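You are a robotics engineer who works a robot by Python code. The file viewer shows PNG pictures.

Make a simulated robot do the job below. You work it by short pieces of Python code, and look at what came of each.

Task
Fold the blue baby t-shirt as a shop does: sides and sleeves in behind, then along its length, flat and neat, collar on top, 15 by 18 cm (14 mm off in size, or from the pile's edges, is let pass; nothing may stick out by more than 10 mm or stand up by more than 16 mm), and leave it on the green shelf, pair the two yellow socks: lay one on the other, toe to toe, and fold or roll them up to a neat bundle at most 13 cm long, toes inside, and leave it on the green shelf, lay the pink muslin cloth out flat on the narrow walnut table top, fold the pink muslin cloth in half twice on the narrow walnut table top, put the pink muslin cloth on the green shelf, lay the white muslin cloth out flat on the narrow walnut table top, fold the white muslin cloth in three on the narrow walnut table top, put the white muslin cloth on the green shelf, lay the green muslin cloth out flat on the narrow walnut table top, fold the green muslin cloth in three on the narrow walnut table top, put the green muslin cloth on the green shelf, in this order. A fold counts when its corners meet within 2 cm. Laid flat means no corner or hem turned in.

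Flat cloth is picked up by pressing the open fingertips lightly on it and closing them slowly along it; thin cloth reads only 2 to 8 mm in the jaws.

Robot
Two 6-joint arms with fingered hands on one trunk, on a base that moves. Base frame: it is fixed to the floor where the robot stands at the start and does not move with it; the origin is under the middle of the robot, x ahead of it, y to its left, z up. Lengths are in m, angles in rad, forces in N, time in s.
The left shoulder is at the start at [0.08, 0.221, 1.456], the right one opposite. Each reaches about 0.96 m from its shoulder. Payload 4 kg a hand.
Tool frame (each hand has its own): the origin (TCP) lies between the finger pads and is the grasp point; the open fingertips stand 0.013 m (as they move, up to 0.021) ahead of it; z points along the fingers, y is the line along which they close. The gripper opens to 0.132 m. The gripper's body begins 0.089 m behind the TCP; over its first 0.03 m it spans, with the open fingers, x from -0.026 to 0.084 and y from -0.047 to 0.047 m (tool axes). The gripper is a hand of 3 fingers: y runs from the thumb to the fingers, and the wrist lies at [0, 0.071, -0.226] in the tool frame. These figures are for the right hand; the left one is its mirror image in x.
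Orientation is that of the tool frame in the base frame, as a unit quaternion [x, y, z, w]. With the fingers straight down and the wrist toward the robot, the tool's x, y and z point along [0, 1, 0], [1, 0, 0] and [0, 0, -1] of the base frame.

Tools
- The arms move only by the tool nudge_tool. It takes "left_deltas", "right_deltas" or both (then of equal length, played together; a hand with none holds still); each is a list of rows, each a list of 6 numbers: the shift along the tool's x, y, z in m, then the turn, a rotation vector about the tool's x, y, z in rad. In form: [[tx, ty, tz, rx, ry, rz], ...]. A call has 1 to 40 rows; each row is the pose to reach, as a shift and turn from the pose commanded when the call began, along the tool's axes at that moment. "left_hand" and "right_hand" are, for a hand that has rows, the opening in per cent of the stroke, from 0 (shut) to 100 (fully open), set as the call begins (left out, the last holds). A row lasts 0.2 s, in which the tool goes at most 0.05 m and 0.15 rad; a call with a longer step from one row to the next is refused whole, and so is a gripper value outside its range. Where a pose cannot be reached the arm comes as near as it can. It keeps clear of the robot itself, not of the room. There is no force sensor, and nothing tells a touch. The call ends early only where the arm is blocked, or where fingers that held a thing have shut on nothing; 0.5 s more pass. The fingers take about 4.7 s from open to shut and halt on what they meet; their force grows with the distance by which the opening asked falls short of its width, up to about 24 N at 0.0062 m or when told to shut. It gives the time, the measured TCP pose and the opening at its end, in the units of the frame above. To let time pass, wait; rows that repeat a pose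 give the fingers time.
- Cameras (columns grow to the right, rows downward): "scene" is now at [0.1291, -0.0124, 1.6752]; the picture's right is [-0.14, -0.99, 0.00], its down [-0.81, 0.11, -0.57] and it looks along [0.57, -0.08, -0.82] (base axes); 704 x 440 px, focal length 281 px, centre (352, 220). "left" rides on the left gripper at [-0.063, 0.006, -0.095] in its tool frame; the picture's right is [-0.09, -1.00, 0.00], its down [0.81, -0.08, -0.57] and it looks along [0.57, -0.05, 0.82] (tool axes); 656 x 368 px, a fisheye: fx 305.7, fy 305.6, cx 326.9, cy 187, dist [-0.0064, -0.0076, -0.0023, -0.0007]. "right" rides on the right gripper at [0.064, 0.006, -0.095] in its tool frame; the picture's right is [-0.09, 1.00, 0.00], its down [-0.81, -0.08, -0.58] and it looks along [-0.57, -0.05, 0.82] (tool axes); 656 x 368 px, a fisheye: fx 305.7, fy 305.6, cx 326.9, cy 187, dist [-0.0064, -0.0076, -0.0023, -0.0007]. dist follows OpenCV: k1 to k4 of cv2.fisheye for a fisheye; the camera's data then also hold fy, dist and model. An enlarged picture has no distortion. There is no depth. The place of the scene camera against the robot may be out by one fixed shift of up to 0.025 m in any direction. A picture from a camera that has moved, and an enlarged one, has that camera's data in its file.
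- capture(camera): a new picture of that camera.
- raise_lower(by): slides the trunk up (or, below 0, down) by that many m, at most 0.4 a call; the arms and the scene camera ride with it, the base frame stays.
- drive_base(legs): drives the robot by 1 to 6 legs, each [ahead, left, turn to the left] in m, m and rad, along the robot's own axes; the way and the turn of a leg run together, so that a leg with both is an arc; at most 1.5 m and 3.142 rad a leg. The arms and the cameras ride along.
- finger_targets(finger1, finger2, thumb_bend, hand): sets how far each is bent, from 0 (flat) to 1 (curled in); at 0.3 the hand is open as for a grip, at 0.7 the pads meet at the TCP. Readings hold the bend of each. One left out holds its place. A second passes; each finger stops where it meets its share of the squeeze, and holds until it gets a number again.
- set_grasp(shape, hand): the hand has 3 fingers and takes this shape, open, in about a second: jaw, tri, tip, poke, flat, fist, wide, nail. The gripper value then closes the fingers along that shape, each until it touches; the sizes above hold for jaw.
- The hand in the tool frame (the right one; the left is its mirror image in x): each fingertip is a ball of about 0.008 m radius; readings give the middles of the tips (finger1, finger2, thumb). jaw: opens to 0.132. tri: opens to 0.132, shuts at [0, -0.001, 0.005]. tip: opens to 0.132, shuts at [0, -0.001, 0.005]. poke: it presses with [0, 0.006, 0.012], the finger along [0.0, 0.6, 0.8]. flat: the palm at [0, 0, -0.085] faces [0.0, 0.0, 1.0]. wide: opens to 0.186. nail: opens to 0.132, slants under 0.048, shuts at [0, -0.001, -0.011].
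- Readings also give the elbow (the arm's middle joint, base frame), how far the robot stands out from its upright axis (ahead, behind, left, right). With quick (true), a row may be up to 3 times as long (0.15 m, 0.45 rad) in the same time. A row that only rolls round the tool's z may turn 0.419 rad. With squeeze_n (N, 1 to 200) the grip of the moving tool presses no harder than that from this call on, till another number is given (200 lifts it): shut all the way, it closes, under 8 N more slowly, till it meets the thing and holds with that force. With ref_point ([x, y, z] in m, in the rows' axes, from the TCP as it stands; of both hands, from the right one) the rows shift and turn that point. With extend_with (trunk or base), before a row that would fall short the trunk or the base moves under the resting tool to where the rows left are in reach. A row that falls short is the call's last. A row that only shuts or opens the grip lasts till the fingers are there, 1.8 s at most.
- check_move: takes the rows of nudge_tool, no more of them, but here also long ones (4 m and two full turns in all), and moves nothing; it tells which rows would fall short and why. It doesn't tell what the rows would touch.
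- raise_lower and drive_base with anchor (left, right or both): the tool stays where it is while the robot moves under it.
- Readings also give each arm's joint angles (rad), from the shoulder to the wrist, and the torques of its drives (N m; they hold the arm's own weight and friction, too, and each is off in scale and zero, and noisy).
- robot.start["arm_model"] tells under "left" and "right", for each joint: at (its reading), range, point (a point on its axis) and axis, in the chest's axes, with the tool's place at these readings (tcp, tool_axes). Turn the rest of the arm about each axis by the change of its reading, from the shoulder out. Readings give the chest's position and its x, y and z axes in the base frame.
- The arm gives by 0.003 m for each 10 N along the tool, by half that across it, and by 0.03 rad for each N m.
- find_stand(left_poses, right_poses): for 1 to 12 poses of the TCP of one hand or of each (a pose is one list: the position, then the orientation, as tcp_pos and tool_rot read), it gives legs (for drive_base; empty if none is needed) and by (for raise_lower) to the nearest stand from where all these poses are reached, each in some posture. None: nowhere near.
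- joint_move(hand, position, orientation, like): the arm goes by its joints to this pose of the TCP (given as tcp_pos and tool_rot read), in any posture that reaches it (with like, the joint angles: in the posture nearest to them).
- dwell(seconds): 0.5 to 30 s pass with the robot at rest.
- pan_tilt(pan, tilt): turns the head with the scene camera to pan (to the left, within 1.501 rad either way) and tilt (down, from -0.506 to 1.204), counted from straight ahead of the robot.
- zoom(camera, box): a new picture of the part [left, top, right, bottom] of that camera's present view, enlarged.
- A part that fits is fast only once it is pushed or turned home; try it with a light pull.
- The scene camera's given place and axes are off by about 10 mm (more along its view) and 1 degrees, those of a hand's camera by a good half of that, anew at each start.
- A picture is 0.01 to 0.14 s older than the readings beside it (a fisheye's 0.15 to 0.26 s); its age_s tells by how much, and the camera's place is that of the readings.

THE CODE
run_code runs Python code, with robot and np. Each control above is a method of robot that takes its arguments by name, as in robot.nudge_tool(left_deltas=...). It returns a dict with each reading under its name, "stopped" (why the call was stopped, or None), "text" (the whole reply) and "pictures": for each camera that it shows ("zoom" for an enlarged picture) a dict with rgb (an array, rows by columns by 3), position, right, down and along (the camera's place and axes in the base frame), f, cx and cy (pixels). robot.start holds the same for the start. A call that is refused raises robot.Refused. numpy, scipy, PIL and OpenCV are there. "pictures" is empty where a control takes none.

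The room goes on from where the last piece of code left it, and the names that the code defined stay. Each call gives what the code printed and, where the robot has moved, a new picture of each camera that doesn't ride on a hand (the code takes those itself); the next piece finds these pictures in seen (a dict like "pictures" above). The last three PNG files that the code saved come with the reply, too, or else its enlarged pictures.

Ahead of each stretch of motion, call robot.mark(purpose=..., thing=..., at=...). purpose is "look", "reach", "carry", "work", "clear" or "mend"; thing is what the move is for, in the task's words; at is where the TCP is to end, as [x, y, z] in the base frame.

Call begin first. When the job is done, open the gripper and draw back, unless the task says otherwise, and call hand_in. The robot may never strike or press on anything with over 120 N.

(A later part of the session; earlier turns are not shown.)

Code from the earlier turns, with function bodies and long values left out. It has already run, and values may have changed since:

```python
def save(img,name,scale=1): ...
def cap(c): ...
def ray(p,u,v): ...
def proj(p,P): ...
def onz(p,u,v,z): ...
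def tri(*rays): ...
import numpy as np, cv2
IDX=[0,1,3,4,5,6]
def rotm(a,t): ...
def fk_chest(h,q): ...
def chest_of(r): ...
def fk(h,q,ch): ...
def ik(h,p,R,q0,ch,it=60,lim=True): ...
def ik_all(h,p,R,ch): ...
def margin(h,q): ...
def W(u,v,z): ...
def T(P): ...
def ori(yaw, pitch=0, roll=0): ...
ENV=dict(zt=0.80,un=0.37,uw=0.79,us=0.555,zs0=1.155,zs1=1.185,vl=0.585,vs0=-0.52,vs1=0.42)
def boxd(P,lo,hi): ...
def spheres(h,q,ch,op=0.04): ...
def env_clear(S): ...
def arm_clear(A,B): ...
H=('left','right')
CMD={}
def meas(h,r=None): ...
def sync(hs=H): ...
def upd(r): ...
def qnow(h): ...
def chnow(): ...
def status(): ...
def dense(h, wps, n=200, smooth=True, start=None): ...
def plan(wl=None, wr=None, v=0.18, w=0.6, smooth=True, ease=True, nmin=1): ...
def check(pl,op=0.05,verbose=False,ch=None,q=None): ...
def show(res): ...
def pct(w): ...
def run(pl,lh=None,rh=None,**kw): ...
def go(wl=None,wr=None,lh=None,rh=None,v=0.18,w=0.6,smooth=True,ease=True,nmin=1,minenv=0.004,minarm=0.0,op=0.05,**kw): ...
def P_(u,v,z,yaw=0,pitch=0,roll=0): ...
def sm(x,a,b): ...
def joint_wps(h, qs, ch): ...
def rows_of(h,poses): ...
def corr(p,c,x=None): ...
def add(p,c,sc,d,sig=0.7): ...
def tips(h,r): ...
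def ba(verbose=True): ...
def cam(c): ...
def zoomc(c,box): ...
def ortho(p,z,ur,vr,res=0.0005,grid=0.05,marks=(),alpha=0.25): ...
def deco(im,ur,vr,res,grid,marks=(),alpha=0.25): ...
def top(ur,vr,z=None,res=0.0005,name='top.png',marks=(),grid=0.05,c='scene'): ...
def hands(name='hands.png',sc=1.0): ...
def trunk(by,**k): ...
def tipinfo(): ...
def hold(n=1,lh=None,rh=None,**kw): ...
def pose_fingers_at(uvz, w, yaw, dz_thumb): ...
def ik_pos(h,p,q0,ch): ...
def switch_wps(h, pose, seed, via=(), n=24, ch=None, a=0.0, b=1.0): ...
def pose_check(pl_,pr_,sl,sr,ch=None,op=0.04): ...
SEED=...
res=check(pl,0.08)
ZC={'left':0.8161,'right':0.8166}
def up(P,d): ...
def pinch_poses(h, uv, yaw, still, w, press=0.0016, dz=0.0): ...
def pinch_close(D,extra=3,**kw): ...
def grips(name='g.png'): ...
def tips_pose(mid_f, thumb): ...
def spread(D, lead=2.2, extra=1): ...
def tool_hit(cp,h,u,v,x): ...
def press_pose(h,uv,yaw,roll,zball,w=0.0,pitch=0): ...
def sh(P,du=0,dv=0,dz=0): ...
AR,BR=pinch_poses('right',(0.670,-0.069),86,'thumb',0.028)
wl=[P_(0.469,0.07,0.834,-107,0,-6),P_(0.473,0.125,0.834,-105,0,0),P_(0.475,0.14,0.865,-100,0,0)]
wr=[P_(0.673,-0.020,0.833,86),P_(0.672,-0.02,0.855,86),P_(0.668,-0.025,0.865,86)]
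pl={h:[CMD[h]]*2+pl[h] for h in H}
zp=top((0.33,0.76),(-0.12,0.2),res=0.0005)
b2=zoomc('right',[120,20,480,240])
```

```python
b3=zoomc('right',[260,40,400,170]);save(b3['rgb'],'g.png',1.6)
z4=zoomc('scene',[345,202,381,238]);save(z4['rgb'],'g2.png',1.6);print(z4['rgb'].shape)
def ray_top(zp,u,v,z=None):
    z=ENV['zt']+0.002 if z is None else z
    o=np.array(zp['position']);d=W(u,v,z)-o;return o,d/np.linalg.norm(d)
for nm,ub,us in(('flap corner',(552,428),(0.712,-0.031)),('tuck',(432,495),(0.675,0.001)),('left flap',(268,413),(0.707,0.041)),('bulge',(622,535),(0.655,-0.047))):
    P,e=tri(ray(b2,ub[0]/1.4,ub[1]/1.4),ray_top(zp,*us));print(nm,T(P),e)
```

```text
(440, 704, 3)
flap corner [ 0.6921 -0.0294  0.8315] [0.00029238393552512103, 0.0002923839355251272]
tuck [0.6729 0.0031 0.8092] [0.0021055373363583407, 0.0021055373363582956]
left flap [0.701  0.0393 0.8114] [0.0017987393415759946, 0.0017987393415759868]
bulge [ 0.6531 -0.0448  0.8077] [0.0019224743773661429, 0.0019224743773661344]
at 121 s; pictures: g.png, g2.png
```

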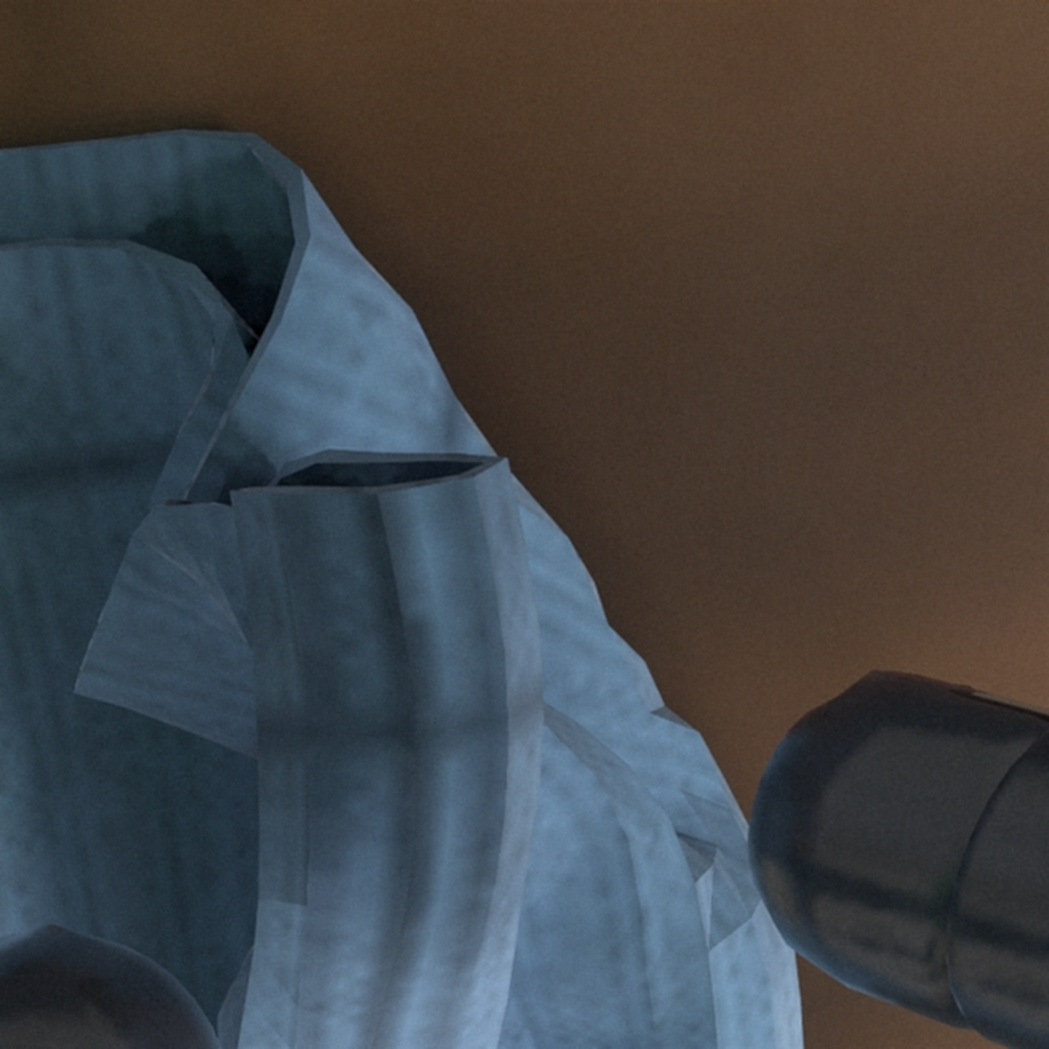

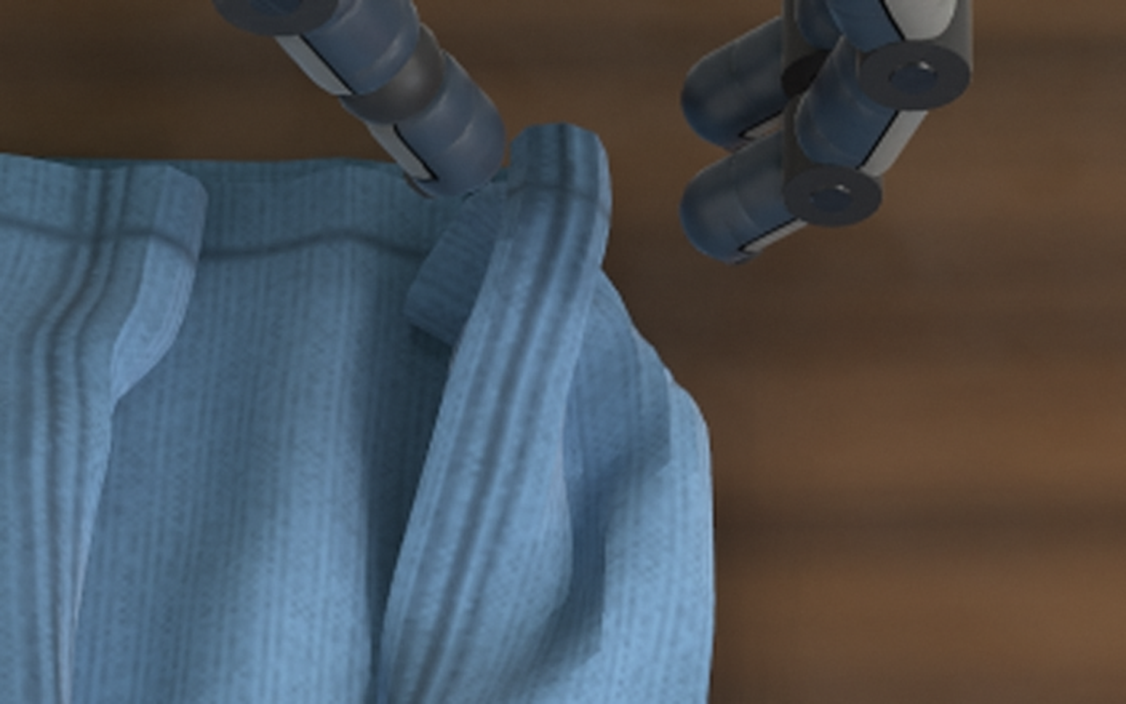

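```python
robot.mark(purpose='mend',thing='blue baby t-shirt (re-lay the right hem corner)',at=W(0.674,-0.02,0.829).tolist())
AL=press_pose('left',(0.680,0.092),-90,-10,0.8112,w=0.014)
G=P_(0.673,-0.019,0.8285,78)
r=go([P_(0.58,0.12,0.865,-95,0,-6),up(AL,0.025),AL],[P_(0.672,-0.02,0.858,82),up(G,0.015),G],lh=0.014,rh=0.034,v=0.1,op=0.03);status();tipinfo()
grips('g.png')
r=hold(5,rh=0);status()
grips('g2.png')
```

```text
{'ik': 0, 'mar': (0.06, 'left', 0, [-0.15, 0.19, 1.78, -2.38, 1.95, -1.4]), 'env': (0.012, 'wrist', 'shelf', 'right', 0), 'arm': (-0.013, 'fing', 'fing', 13), 'jump': 0.14, 'N': 15} {'left': [-0.17, 0.8, 0.61, -2.26, 1.42, -1.66], 'right': [-0.11, 0.54, 1.15, 0.64, -1.39, 1.98]}
Traceback (most recent call last):
  File "code51", line 5, in <module>
    r=go([P_(0.58,0.12,0.865,-95,0,-6),up(AL,0.025),AL],[P_(0.672,-0.02,0.858,82),up(G,0.015),G],lh=0.014,rh=0.034,v=0.1,op=0.03);status();tipinfo()
RuntimeError: plan check failed
at 121 s; pictures: none, as the robot has not moved
```

```python
lib10=r'''
def spheres(h,q,ch,op=0.04):
    p,R,pts,axs=fk(h,q,ch);sg=1 if h=='right' else -1
    S=[('elbow',pts[3],0.065)]
    for t in(0.35,0.7):S.append(('upper',pts[1]*(1-t)+pts[3]*t,0.06))
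    fa=axs[4]*np.sign(axs[4]@(pts[5]-pts[4]))
    for d,r in((0.27,0.055),(0.2,0.05),(0.13,0.04),(0.07,0.048)):S.append(('fore',pts[5]-fa*d,r))
    for s in(-0.015,0.015):S.append(('wrist',pts[5]+s*axs[5],0.047))
    S.append(('flange',pts[6],0.045))
    ym=np.interp(op,[0,0.028,0.123,0.19],[0.036,0.046,0.058,0.07]);yd=np.interp(op,[0,0.028,0.123,0.19],[0.023,0.037,0.066,0.09])
    for x,y,z,r,nm in((0,0,-0.115,0.038,'palm'),(0,0.022,-0.105,0.028,'palm'),(0,-0.022,-0.105,0.028,'palm'),(0.066*sg,0.006,-0.098,0.022,'cam'),
        (0.012,ym,-0.048,0.014,'fing'),(-0.012,ym,-0.048,0.014,'fing'),(0,-ym,-0.046,0.014,'thumb'),(0.012,yd,-0.016,0.011,'fing'),(-0.012,yd,-0.016,0.011,'fing'),(0,-yd+0.004,-0.02,0.011,'thumb')):
        S.append((nm,p+R@np.array([x,y,z]),r))
    return S
'''
open('lib10.py','w').write(lib10);exec(lib10)
AL=press_pose('left',(0.672,0.092),-90,-20,0.8112,w=0.014)
r=go([P_(0.58,0.12,0.865,-95,0,-10),up(AL,0.025),AL],[P_(0.672,-0.02,0.858,82),up(G,0.015),G],lh=0.014,rh=0.034,v=0.1,op=0.03,minenv=0.001);status();tipinfo()
grips('g.png')
r=hold(5,rh=0);status()
grips('g2.png')
```

```text
left uvz [0.6733 0.0809 0.82  ] err mm [ 1.3 -0.1 -0.5] rot err 0.005 w 0.0136 q [-0.12  0.76  0.64 -2.09  1.47 -1.73]
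right uvz [ 0.6728 -0.02    0.8283] err mm [-0.2 -1.  -0.2] rot err 0.003 w 0.0349 q [-0.11  0.52  1.18  0.64 -1.4   1.98]
clock 124.5 chest z 1.356 stopped None
left tips uvz [[0.6846, 0.0927, 0.81], [0.6615, 0.0931, 0.81], [0.6729, 0.0643, 0.8218]] bend [0.66, 0.66, 0.66] tq [0.74, 20.34, -0.27, 8.08, 0.55, -0.02, -0.15]
right tips uvz [[0.6789, -0.0466, 0.8226], [0.6558, -0.0424, 0.8231], [0.6778, 0.0057, 0.8248]] bend [0.6, 0.6, 0.6] tq [-1.03, 20.34, -0.34, 8.71, 0.47, 0.32, -0.19]
left uvz [0.6731 0.0809 0.8201] err mm [ 1.1 -0.1 -0.4] rot err 0.005 w 0.0128 q [-0.12  0.75  0.64 -2.09  1.47 -1.73]
right uvz [ 0.6727 -0.0201  0.8284] err mm [-0.3 -1.1 -0.1] rot err 0.002 w 0.0 q [-0.11  0.52  1.18  0.64 -1.4   1.98]
clock 127.7 chest z 1.356 stopped None
at 128 s; pictures: scene, g.png, g2.png
```

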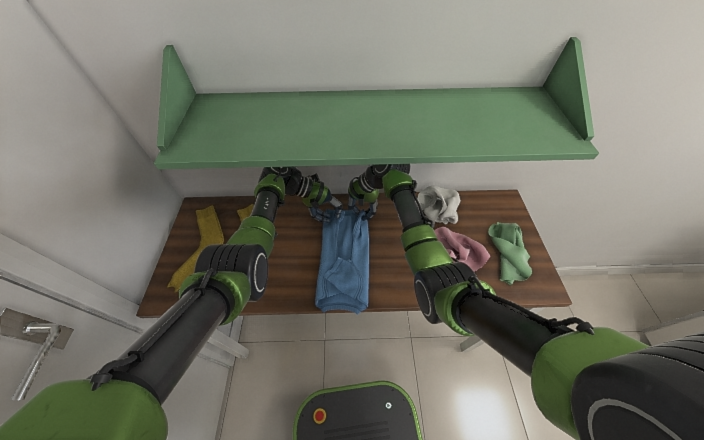

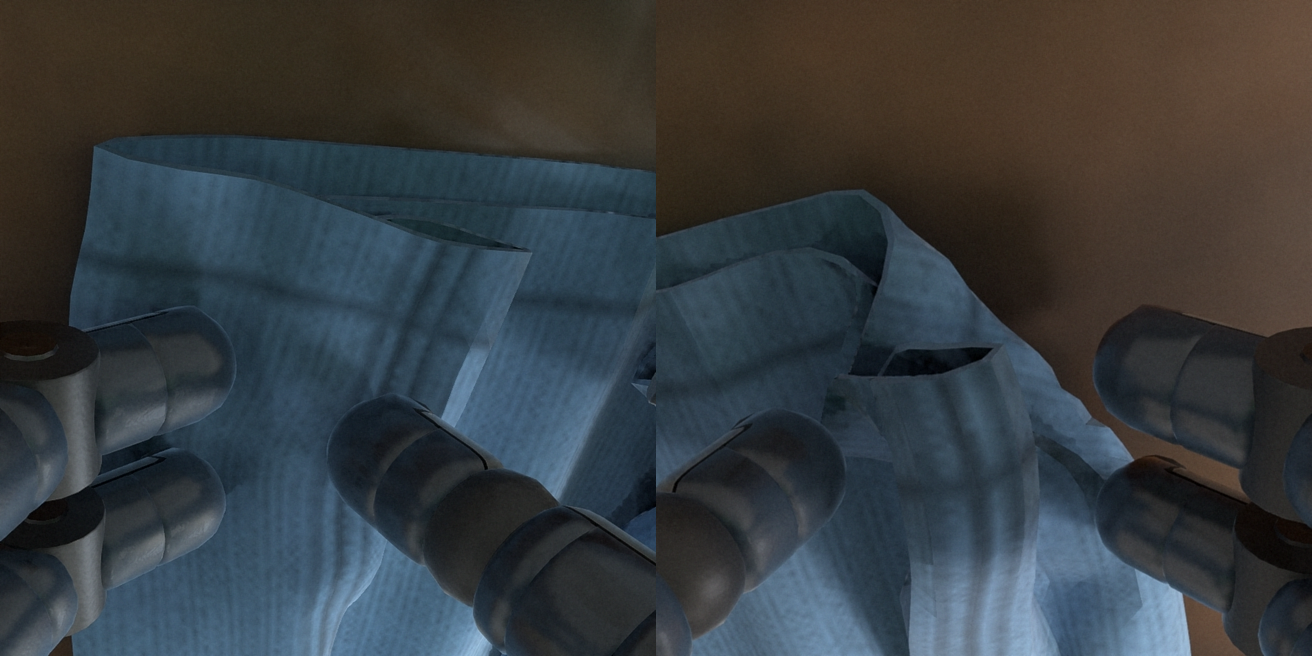

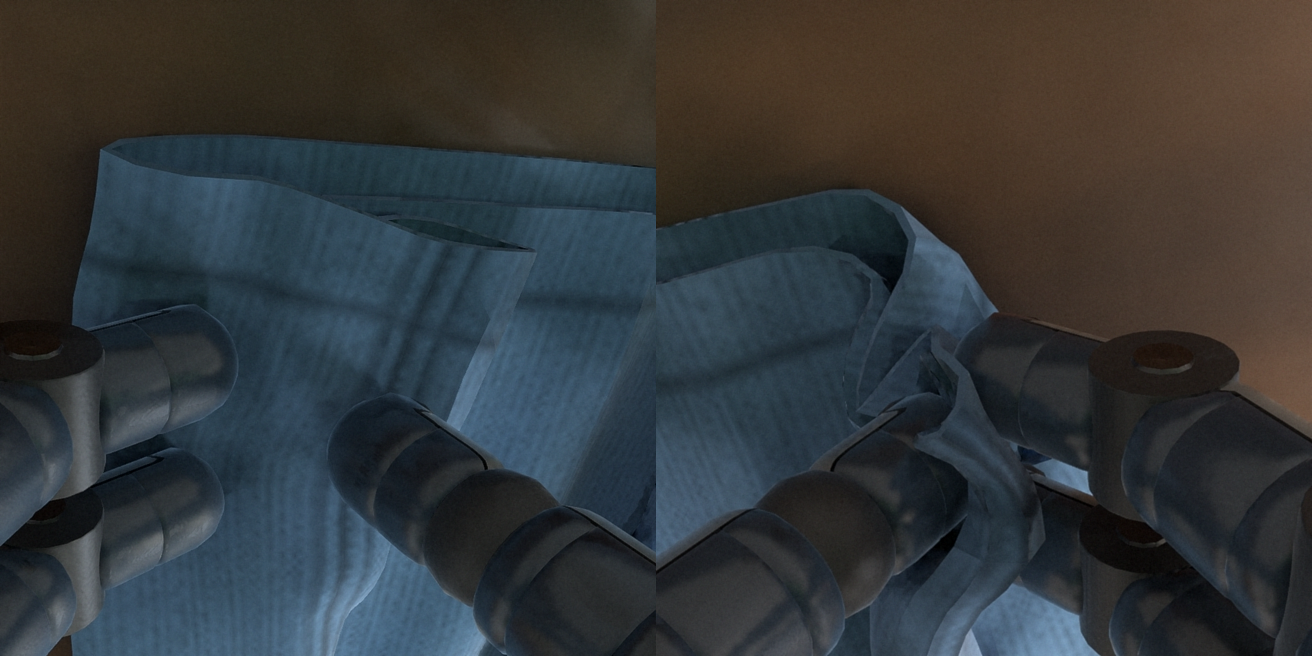

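```python
r=go([sh(AL,0,0,-0.0012)]*3,[P_(0.674,-0.035,0.848,82),P_(0.674,-0.064,0.845,86),P_(0.673,-0.084,0.828,86)],v=0.05,op=0.014,minenv=0.0005);status()
b2=zoomc('right',[120,20,480,240]);save(b2['rgb'],'g.png',1.4)
zp=top((0.5,0.76),(-0.15,0.15),res=0.0004)
```

```text
left uvz [0.673  0.0809 0.8197] err mm [ 1.  -0.1  0.4] rot err 0.005 w 0.0134 q [-0.12  0.76  0.63 -2.09  1.47 -1.73]
right uvz [ 0.673  -0.0845  0.8276] err mm [-0.  -0.5 -0.4] rot err 0.005 w 0.0 q [ 0.01  0.52  1.18  0.69 -1.56  1.78]
clock 130.5 chest z 1.356 stopped None
at 130 s; pictures: scene, g.png, top.png
```

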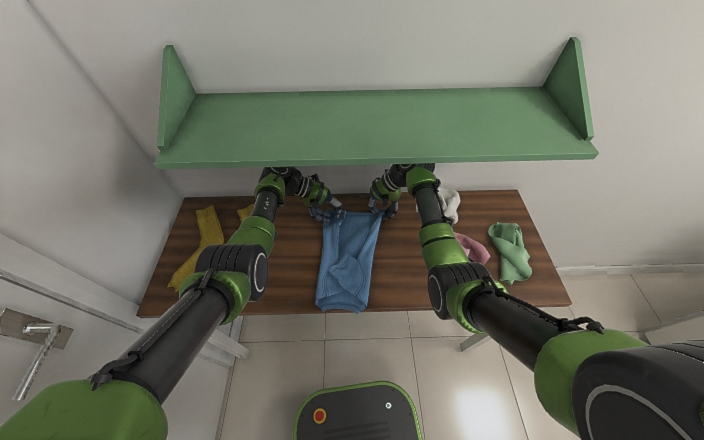

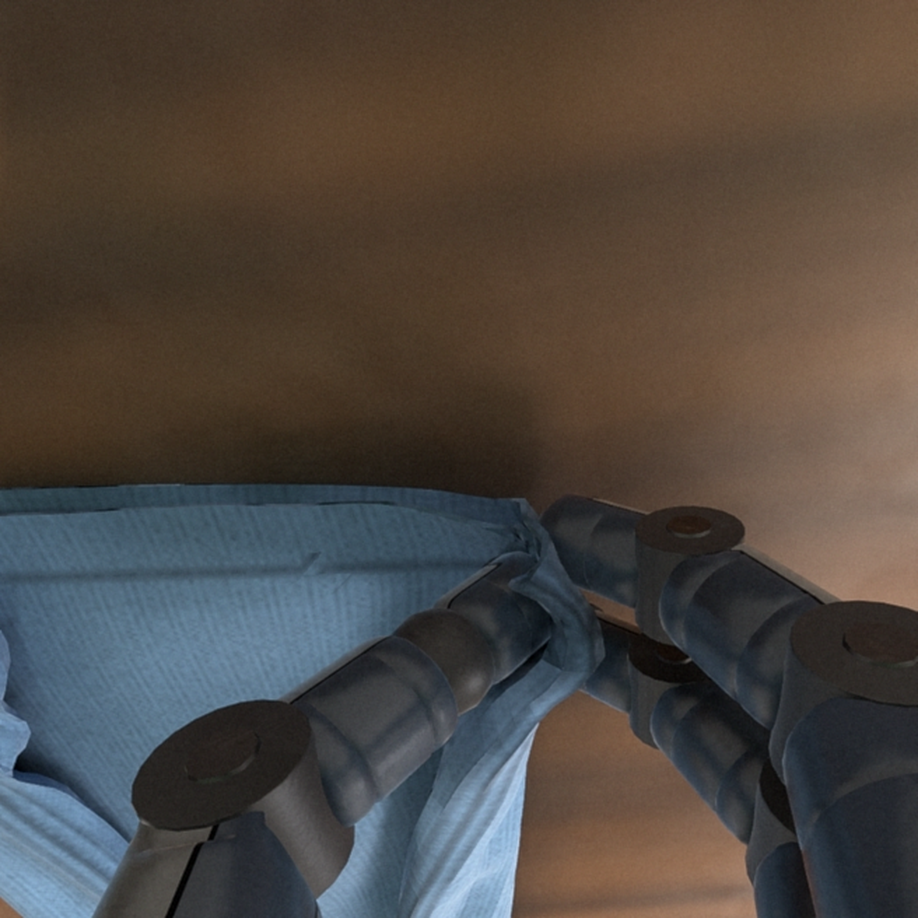

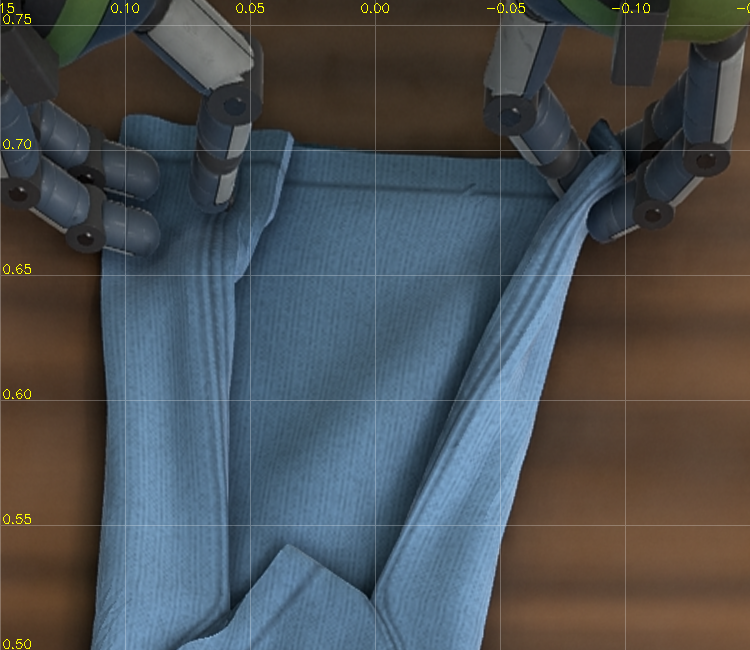

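```python
robot.mark(purpose='work',thing='blue baby t-shirt (fold the right side in)',at=W(0.678,-0.008,0.826).tolist())
r=go(None,[P_(0.674,-0.073,0.840,86),P_(0.676,-0.046,0.850,86),P_(0.678,-0.021,0.841,86),P_(0.679,-0.009,0.826,86)],v=0.05,op=0.005,minenv=0.0005);status()
b2=zoomc('right',[120,20,480,240]);save(b2['rgb'],'g.png',1.4)
zp=top((0.5,0.76),(-0.15,0.15),res=0.0004)
```

```text
left uvz [0.673  0.081  0.8197] err mm [ 1.  -0.1  0.4] rot err 0.005 w 0.0138 q [-0.12  0.75  0.64 -2.09  1.47 -1.73]
right uvz [ 0.6789 -0.0099  0.8262] err mm [-0.1 -0.9  0.2] rot err 0.005 w 0.0 q [-0.12  0.58  1.08  0.67 -1.44  1.85]
clock 133.3 chest z 1.356 stopped None
at 133 s; pictures: scene, g.png, top.png
```

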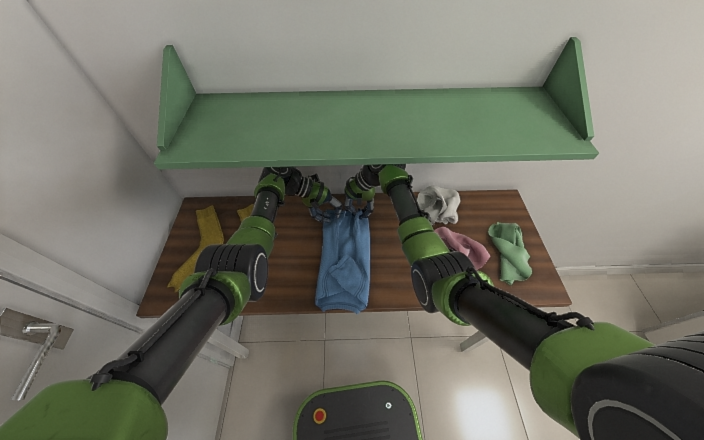

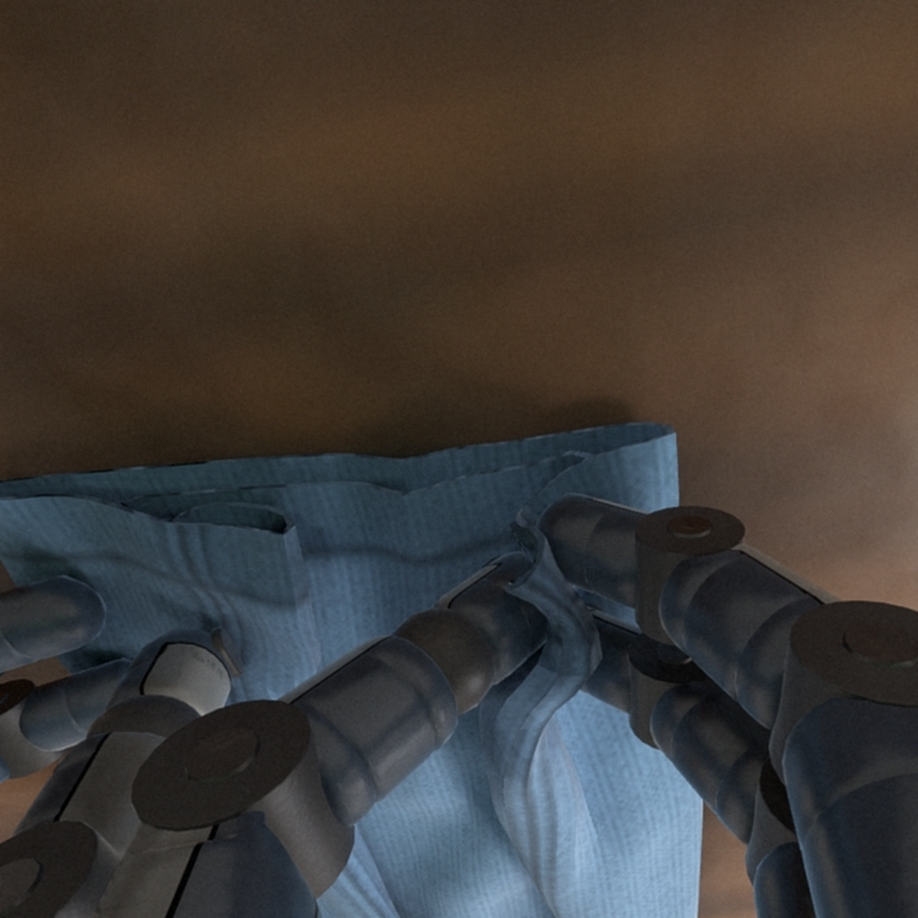

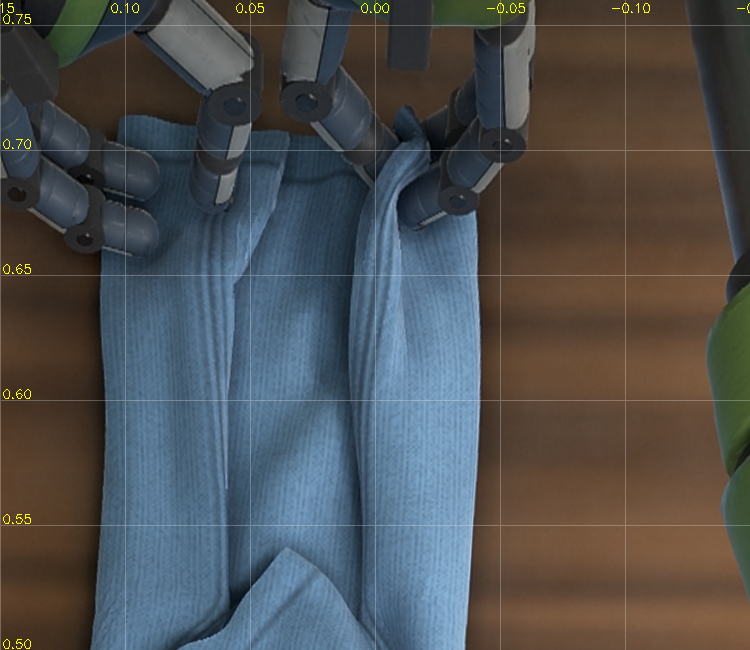

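```python
robot.mark(purpose='clear',thing='blue baby t-shirt (hem)',at=W(0.675,0.02,0.86).tolist())
cl=CMD['left']
wl=[sh(cl,0,0.008,0.02),sh(cl,-0.02,0.045,0.04),sh(cl,-0.03,0.06,0.045),sh(cl,-0.03,0.06,0.045),sh(cl,-0.03,0.06,0.045)]
wr=[P_(0.679,-0.008,0.827,86),P_(0.679,0.012,0.830,86),P_(0.679,0.021,0.826,86),P_(0.679,0.022,0.8195,86),P_(0.675,0.02,0.858,86)]
r=go(wl,wr,rh=0.02,v=0.05,op=0.02,minenv=0.0005);status()
b2=zoomc('right',[120,20,480,240]);save(b2['rgb'],'g.png',1.4)
zp=top((0.33,0.76),(-0.12,0.2),res=0.0005)
```

```text
{'ik': 0, 'mar': (0.32, 'left', 9, [-0.01, 0.61, 1.02, -2.09, 1.68, -1.57]), 'env': (0.012, 'fing', 'table', 'left', 0), 'arm': (-0.002, 'thumb', 'thumb', 0), 'jump': 0.05, 'N': 16} {'left': [-0.01, 0.61, 1.02, -2.09, 1.68, -1.57], 'right': [-0.17, 0.6, 1.12, 0.65, -1.47, 1.94]}
Traceback (most recent call last):
  File "code55", line 6, in <module>
    r=go(wl,wr,rh=0.02,v=0.05,op=0.02,minenv=0.0005);status()
RuntimeError: plan check failed
at 133 s; pictures: none, as the robot has not moved
```

```python
r=go([sh(cl,0,0.006,0.018),sh(cl,-0.03,0.06,0.045)],None,v=0.1,op=0.005,minenv=0.0005)
r=go(None,wr,rh=0.02,v=0.05,op=0.02,minenv=0.0005);status()
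b2=zoomc('right',[120,20,480,240]);save(b2['rgb'],'g.png',1.4)
zp=top((0.33,0.76),(-0.12,0.2),res=0.0005)
```

```text
left uvz [0.6422 0.1414 0.8634] err mm [ 0.2  0.3 -0.9] rot err 0.005 w 0.0138 q [-0.01  0.6   1.04 -2.09  1.69 -1.56]
right uvz [0.6748 0.0191 0.8576] err mm [-0.2 -0.9 -0.4] rot err 0.005 w 0.0195 q [-0.16  0.59  1.15  0.65 -1.48  1.94]
clock 137.8 chest z 1.356 stopped None
at 138 s; pictures: scene, g.png, top.png
```

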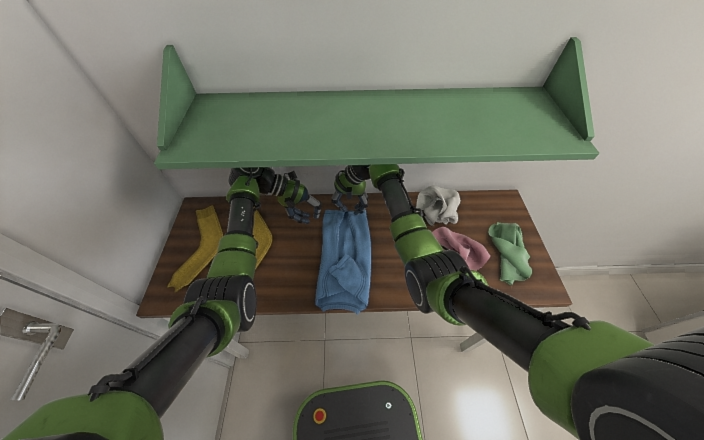

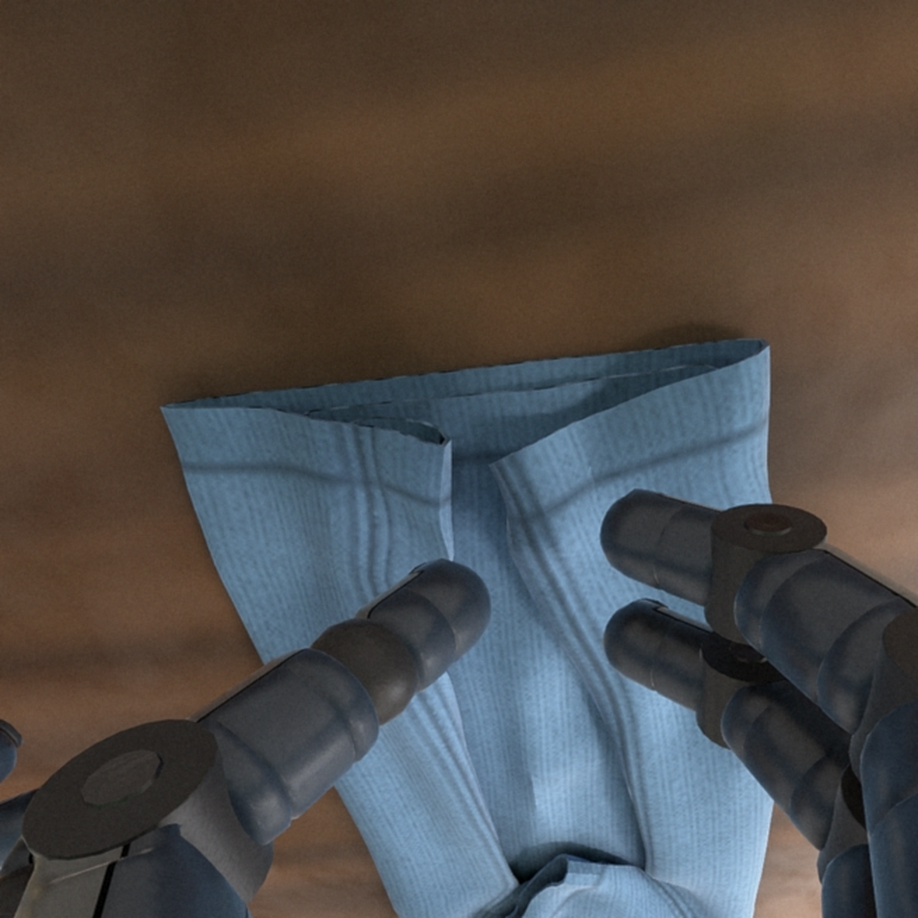

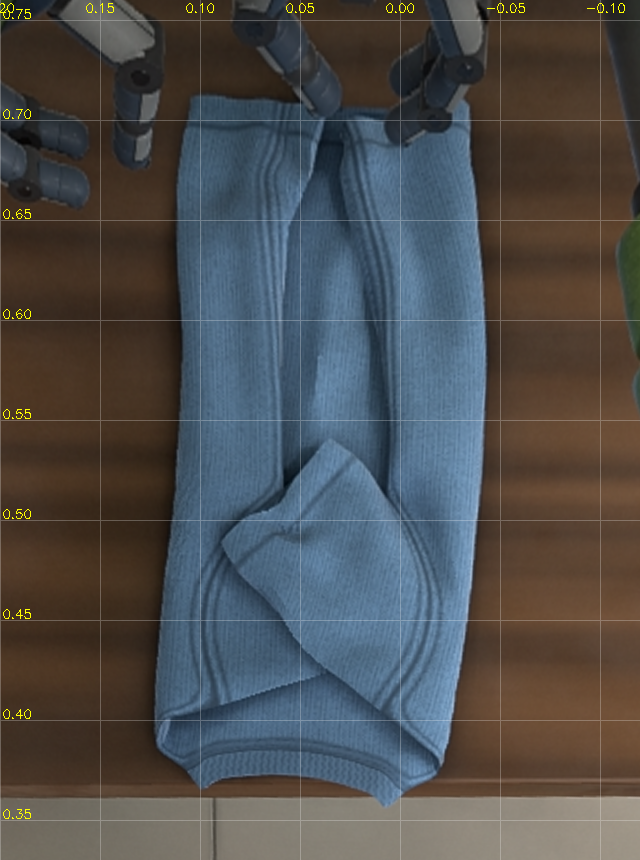

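```python
lib11=r'''
def pinch2(h,uv,yaw,w,still='fingers',pitch=0,roll=0,zb=None,press=0.0016):
    # zb: height of the still ball's centre; the hand may be leaned
    R=ori(yaw,pitch,roll);zb=(ZC[h]-0.005-press) if zb is None else zb
    c=W(uv[0],uv[1],zb)
    if still=='fingers':o0=np.array([0,w/2+0.0085,0.005]);o1=np.array([0,0.006,0.005])
    elif still=='thumb':o0=np.array([0,-w/2-0.009,0.004]);o1=np.array([0,-0.0065,0.004])
    else:o0=o1=np.array([0,0,0.0045])
    return (c-R@o0,R),(c-R@o1,R)
'''
open('lib11.py','w').write(lib11);exec(lib11)
AL,BL=pinch2('left',(0.673,0.083),-1,0.03,pitch=-2.5,roll=-4,zb=0.8103)
AR,BR=pinch2('right',(0.670,-0.013),-6,0.03,pitch=-2.5,roll=4,zb=0.8108)
pose_check(AL,AR,SEED['outU'],SEED['outF'],op=0.03)
pose_check(P_(0.40,0.099,0.83,-6,35,-5),P_(0.39,0.003,0.83,-6,35,5),SEED['outU'],SEED['outF'],op=0.0)
wl,ql=switch_wps('left',up(AL,0.03),SEED['outU'],via=[W(0.66,0.17,0.895),W(0.67,0.17,0.905),W(0.68,0.13,0.88)],a=0.03,b=0.95)
wr,qr=switch_wps('right',up(AR,0.03),SEED['outF'],via=[W(0.67,-0.02,0.89),W(0.67,-0.055,0.905),W(0.68,-0.05,0.88)],a=0.03,b=0.95)
pl=plan(wl,wr,v=0.2,w=0.6);res=check(pl,0.03);show(res)
r=robot.check_move(left_deltas=rows_of('left',pl['left']+[AL]),right_deltas=rows_of('right',pl['right']+[AR]));print(r['text'])
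```

```text
[-0.33  0.63  0.95 -0.09 -0.93 -2.89] 0.0 [-0.23  0.51  1.16  2.86  1.06  0.52] 0.0118 (0.017, 'fing', 'table') (0.018, 'fing', 'table') (0.002, 'wrist', 'wrist')
[-0.68 -0.52  2.09 -1.02 -0.5  -2.06] 0.0 [-1.01 -0.42  2.03  1.88  1.14  1.54] 0.0 (0.016, 'fing', 'table') (0.015, 'fing', 'table') (0.033, 'wrist', 'wrist')
Traceback (most recent call last):
  File "code57", line 18, in <module>
    wr,qr=switch_wps('right',up(AR,0.03),SEED['outF'],via=[W(0.67,-0.02,0.89),W(0.67,-0.055,0.905),W(0.68,-0.05,0.88)],a=0.03,b=0.95)
          ~~~~~~~~~~^^^^^^^^^^^^^^^^^^^^^^^^^^^^^^^^^^^^^^^^^^^^^^^^^^^^^^^^^^^^^^^^^^^^^^^^^^^^^^^^^^^^^^^^^^^^^^^^^^^^^^^^^^^^^^^^^
AssertionError: ('right', np.float64(0.01582288291774767), array([-0.2293,  0.5145,  0.    ,  1.2406,  2.8623,  1.147 ,  0.4992]))
at 138 s; pictures: none, as the robot has not moved
```

```python
lib10=lib10.replace("for s in(-0.015,0.015)","for s in(-0.007,0.007)");open('lib10.py','w').write(lib10);exec(lib10)
AL,BL=pinch2('left',(0.673,0.084),-1,0.03,pitch=-2.5,roll=-4,zb=0.8103)
AR,BR=pinch2('right',(0.670,-0.014),-2,0.03,pitch=-2.5,roll=4,zb=0.8108)
pose_check(AL,AR,SEED['outU'],SEED['outU'],op=0.03)
wl,ql=switch_wps('left',up(AL,0.03),SEED['outU'],via=[W(0.66,0.18,0.895),W(0.67,0.19,0.905),W(0.68,0.15,0.88)],a=0.03,b=0.95)
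wr,qr=switch_wps('right',up(AR,0.03),SEED['outU'],via=[W(0.66,-0.03,0.875),W(0.66,-0.09,0.875),W(0.67,-0.09,0.865)],a=0.0,b=0.97)
pl=plan(wl,wr,v=0.2,w=0.68);res=check(pl,0.03);show(res)
for i in range(0,24,3):print(np.round(qr[i][IDX],2),T(wr[i][1][:,2]),env_clear(spheres('right',qr[i],chnow())))
r=robot.check_move(left_deltas=rows_of('left',pl['left']+[AL])[:40],right_deltas=rows_of('right',pl['right']+[AR])[:40]);print(r['text'])
```

```text
[-0.33  0.63  0.96 -0.08 -0.93 -2.89] 0.0 [-0.22  0.51  1.17 -0.2  -1.04 -2.7 ] 0.0 (0.017, 'fing', 'table') (0.018, 'fing', 'table') (0.022, 'wrist', 'wrist')
{'ik': 0.0005, 'mar': (0.1, 'left', 38, [-0.32, 0.6, 1.09, -0.08, -1.02, -2.9]), 'env': (0.024, 'wrist', 'shelf', 'right', 1), 'arm': (0.022, 'wrist', 'wrist', 39), 'jump': 0.26, 'N': 40} {'left': [-0.33, 0.62, 1.05, -0.08, -1.02, -2.9], 'right': [-0.22, 0.51, 1.25, -0.19, -1.13, -2.72]}
[-0.18  0.46  1.36  0.62 -1.46  1.74] [ 0.2349 -0.0035 -0.972 ] (0.026, 'wrist', 'shelf')
[-0.18  0.22  1.65  0.51 -1.41  1.14] [ 0.6601  0.0289 -0.7506] (0.047, 'wrist', 'shelf')
[-0.13  0.09  1.74  0.4  -1.37  0.53] [ 0.8453  0.1507 -0.5127] (0.047, 'thumb', 'table')
[-0.02  0.03  1.76  0.29 -1.32 -0.07] [ 0.8749  0.3239 -0.3602] (0.032, 'thumb', 'table')
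[ 0.05  0.04  1.74  0.18 -1.28 -0.67] [ 0.7663  0.5409 -0.3467] (0.03, 'thumb', 'table')
[ 0.08  0.12  1.68  0.07 -1.24 -1.27] [ 0.5424  0.6797 -0.4938] (0.039, 'thumb', 'table')
[ 0.03  0.24  1.61 -0.03 -1.19 -1.87] [ 0.2736  0.6112 -0.7427] (0.05, 'thumb', 'table')
[-0.12  0.39  1.44 -0.14 -1.15 -2.47] [ 0.0389  0.2858 -0.9575] (0.039, 'wrist', 'shelf')
every row is in reach
left fingertips at the last pose, as now bent (base frame): [[0.689, 0.02, 0.839], [0.686, -0.004, 0.84], [0.718, 0.004, 0.839]]
right fingertips at the last pose, as now bent (base frame): [[0.668, -0.101, 0.839], [0.672, -0.077, 0.841], [0.708, -0.095, 0.84]]
at 138 s; pictures: scene
```

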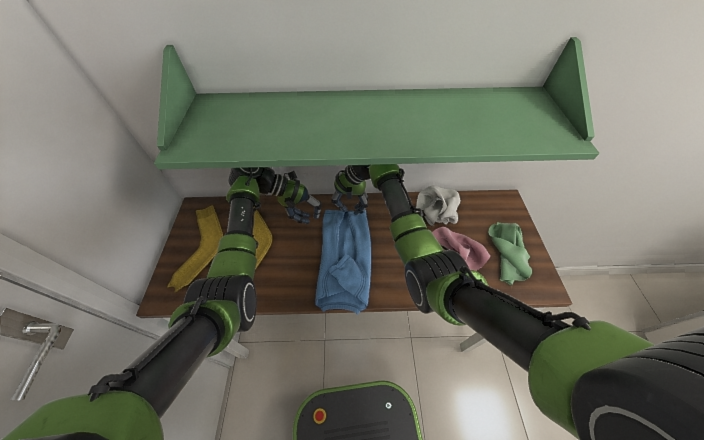

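```python
wr,qr=switch_wps('right',up(AR,0.03),SEED['outU'],via=[W(0.66,-0.03,0.895),W(0.66,-0.09,0.905),W(0.67,-0.09,0.885)],a=0.0,b=0.97)
pl=plan(wl,wr,v=0.2,w=0.69);res=check(pl,0.03);show(res)
assert res['env'][0]>0.012 and res['N']<=40
robot.mark(purpose='reach',thing='blue baby t-shirt (hem)',at=AL[0].tolist())
r=run(pl,0.03,0.03);status()
a,b=hands(sc=1.2)
save(np.hstack([ortho(a,0.806,(0.6,0.76),(-0.08,0.15),0.0004),ortho(b,0.806,(0.6,0.76),(-0.08,0.15),0.0004)]),'g.png')
```

```text
{'ik': 0, 'mar': (0.1, 'left', 38, [-0.32, 0.6, 1.09, -0.08, -1.02, -2.9]), 'env': (0.023, 'wrist', 'shelf', 'right', 1), 'arm': (0.022, 'wrist', 'wrist', 39), 'jump': 0.4, 'N': 40} {'left': [-0.33, 0.62, 1.05, -0.08, -1.02, -2.9], 'right': [-0.22, 0.51, 1.25, -0.19, -1.13, -2.72]}
left uvz [0.6964 0.0835 0.8436] err mm [-0.2 -0.5 -0.7] rot err 0.006 w 0.0294 q [-0.33  0.61  1.08 -0.08 -1.03 -2.9 ]
right uvz [ 0.6936 -0.0163  0.8444] err mm [-0.1 -1.2 -0.3] rot err 0.004 w 0.0288 q [-0.22  0.5   1.26 -0.19 -1.14 -2.72]
clock 146.4 chest z 1.356 stopped None
at 146 s; pictures: scene, hands.png, g.png
```

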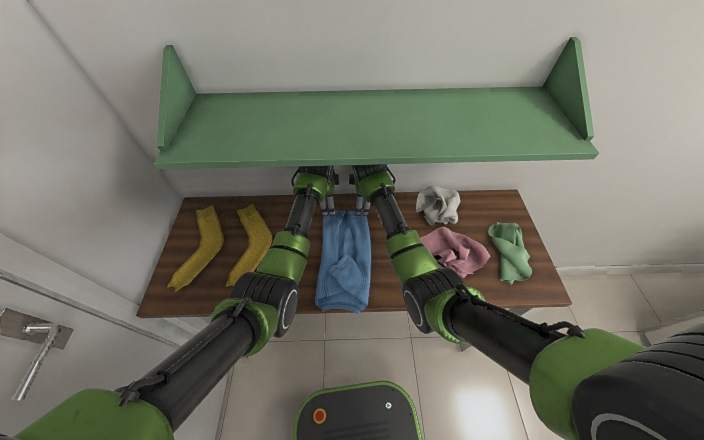

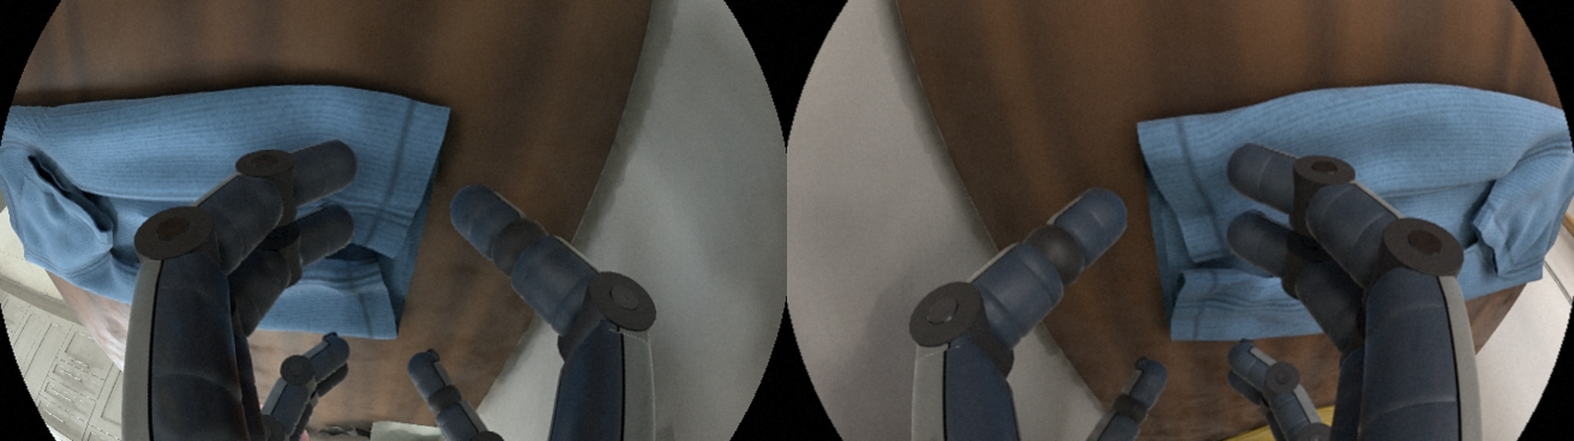

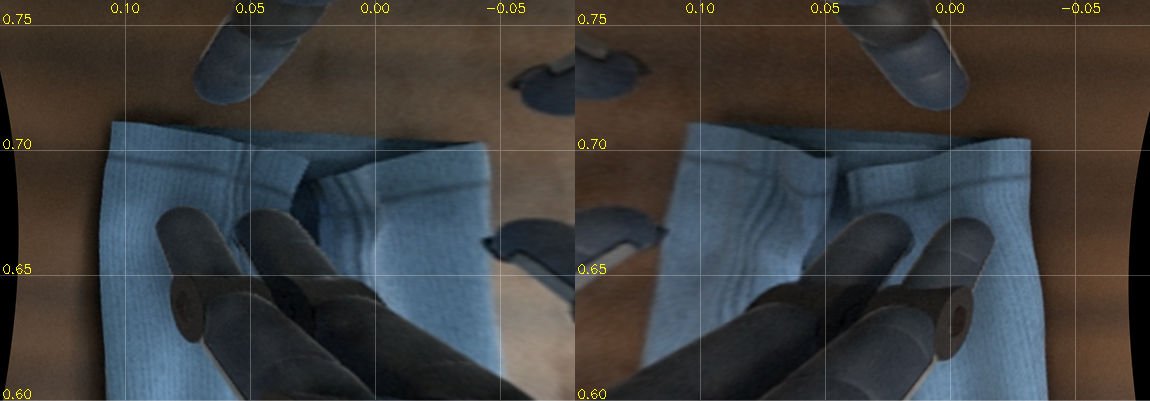

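```python
AL,BL=pinch2('left',(0.670,0.084),-1,0.03,pitch=-2.5,roll=-4,zb=0.8107)
AR,BR=pinch2('right',(0.665,-0.011),-2,0.03,pitch=-2.5,roll=4,zb=0.8112)
r=go([up(AL,0.012),AL],[up(AR,0.012),AR],v=0.05,op=0.03);status();tipinfo()
r=pinch_close({'left':(AL,BL),'right':(AR,BR)});status();tipinfo()
a,b=hands(sc=1.2);grips()
```

```text
left uvz [0.694  0.0835 0.816 ] err mm [ 0.3 -0.4  1.3] rot err 0.007 w 0.0298 q [-0.33  0.61  1.   -0.09 -0.95 -2.89]
right uvz [ 0.6889 -0.0129  0.8175] err mm [ 0.2 -0.8  2.4] rot err 0.003 w 0.0294 q [-0.23  0.49  1.2  -0.2  -1.07 -2.7 ]
clock 148.0 chest z 1.3562 stopped None
left tips uvz [[0.6705, 0.0957, 0.8113], [0.6704, 0.0716, 0.8126], [0.7183, 0.0828, 0.8112]] bend [0.61, 0.61, 0.61] tq [0.95, 18.39, -0.21, 7.19, -0.32, 0.34, -0.11]
right tips uvz [[0.6658, -0.0237, 0.8129], [0.6663, 0.0007, 0.8148], [0.7128, -0.0137, 0.8126]] bend [0.61, 0.61, 0.61] tq [-1.02, 17.49, 0.1, 6.51, -0.07, 0.26, -0.07]
left uvz [0.6769 0.0839 0.8165] err mm [ 0.7 -0.3  1.1] rot err 0.007 w 0.0 q [-0.34  0.55  1.1  -0.09 -0.99 -2.89]
right uvz [ 0.6721 -0.012   0.8185] err mm [ 0.9 -0.4  2.6] rot err 0.004 w 0.0 q [-0.24  0.44  1.28 -0.2  -1.1  -2.7 ]
clock 150.3 chest z 1.356 stopped None
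left tips uvz [[0.6723, 0.0957, 0.8114], [0.6734, 0.0718, 0.8134], [0.6841, 0.0834, 0.8124]] bend [0.71, 0.72, 0.7] tq [0.81, 16.96, -0.21, 7.92, -0.25, 0.38, -0.1]
right tips uvz [[0.6666, -0.0233, 0.8125], [0.6678, 0.0011, 0.8141], [0.6796, -0.0124, 0.8122]] bend [0.71, 0.71, 0.7] tq [-0.78, 15.7, 0.09, 7.02, -0.28, 0.12, -0.19]
at 150 s; pictures: scene, hands.png, g.png
```

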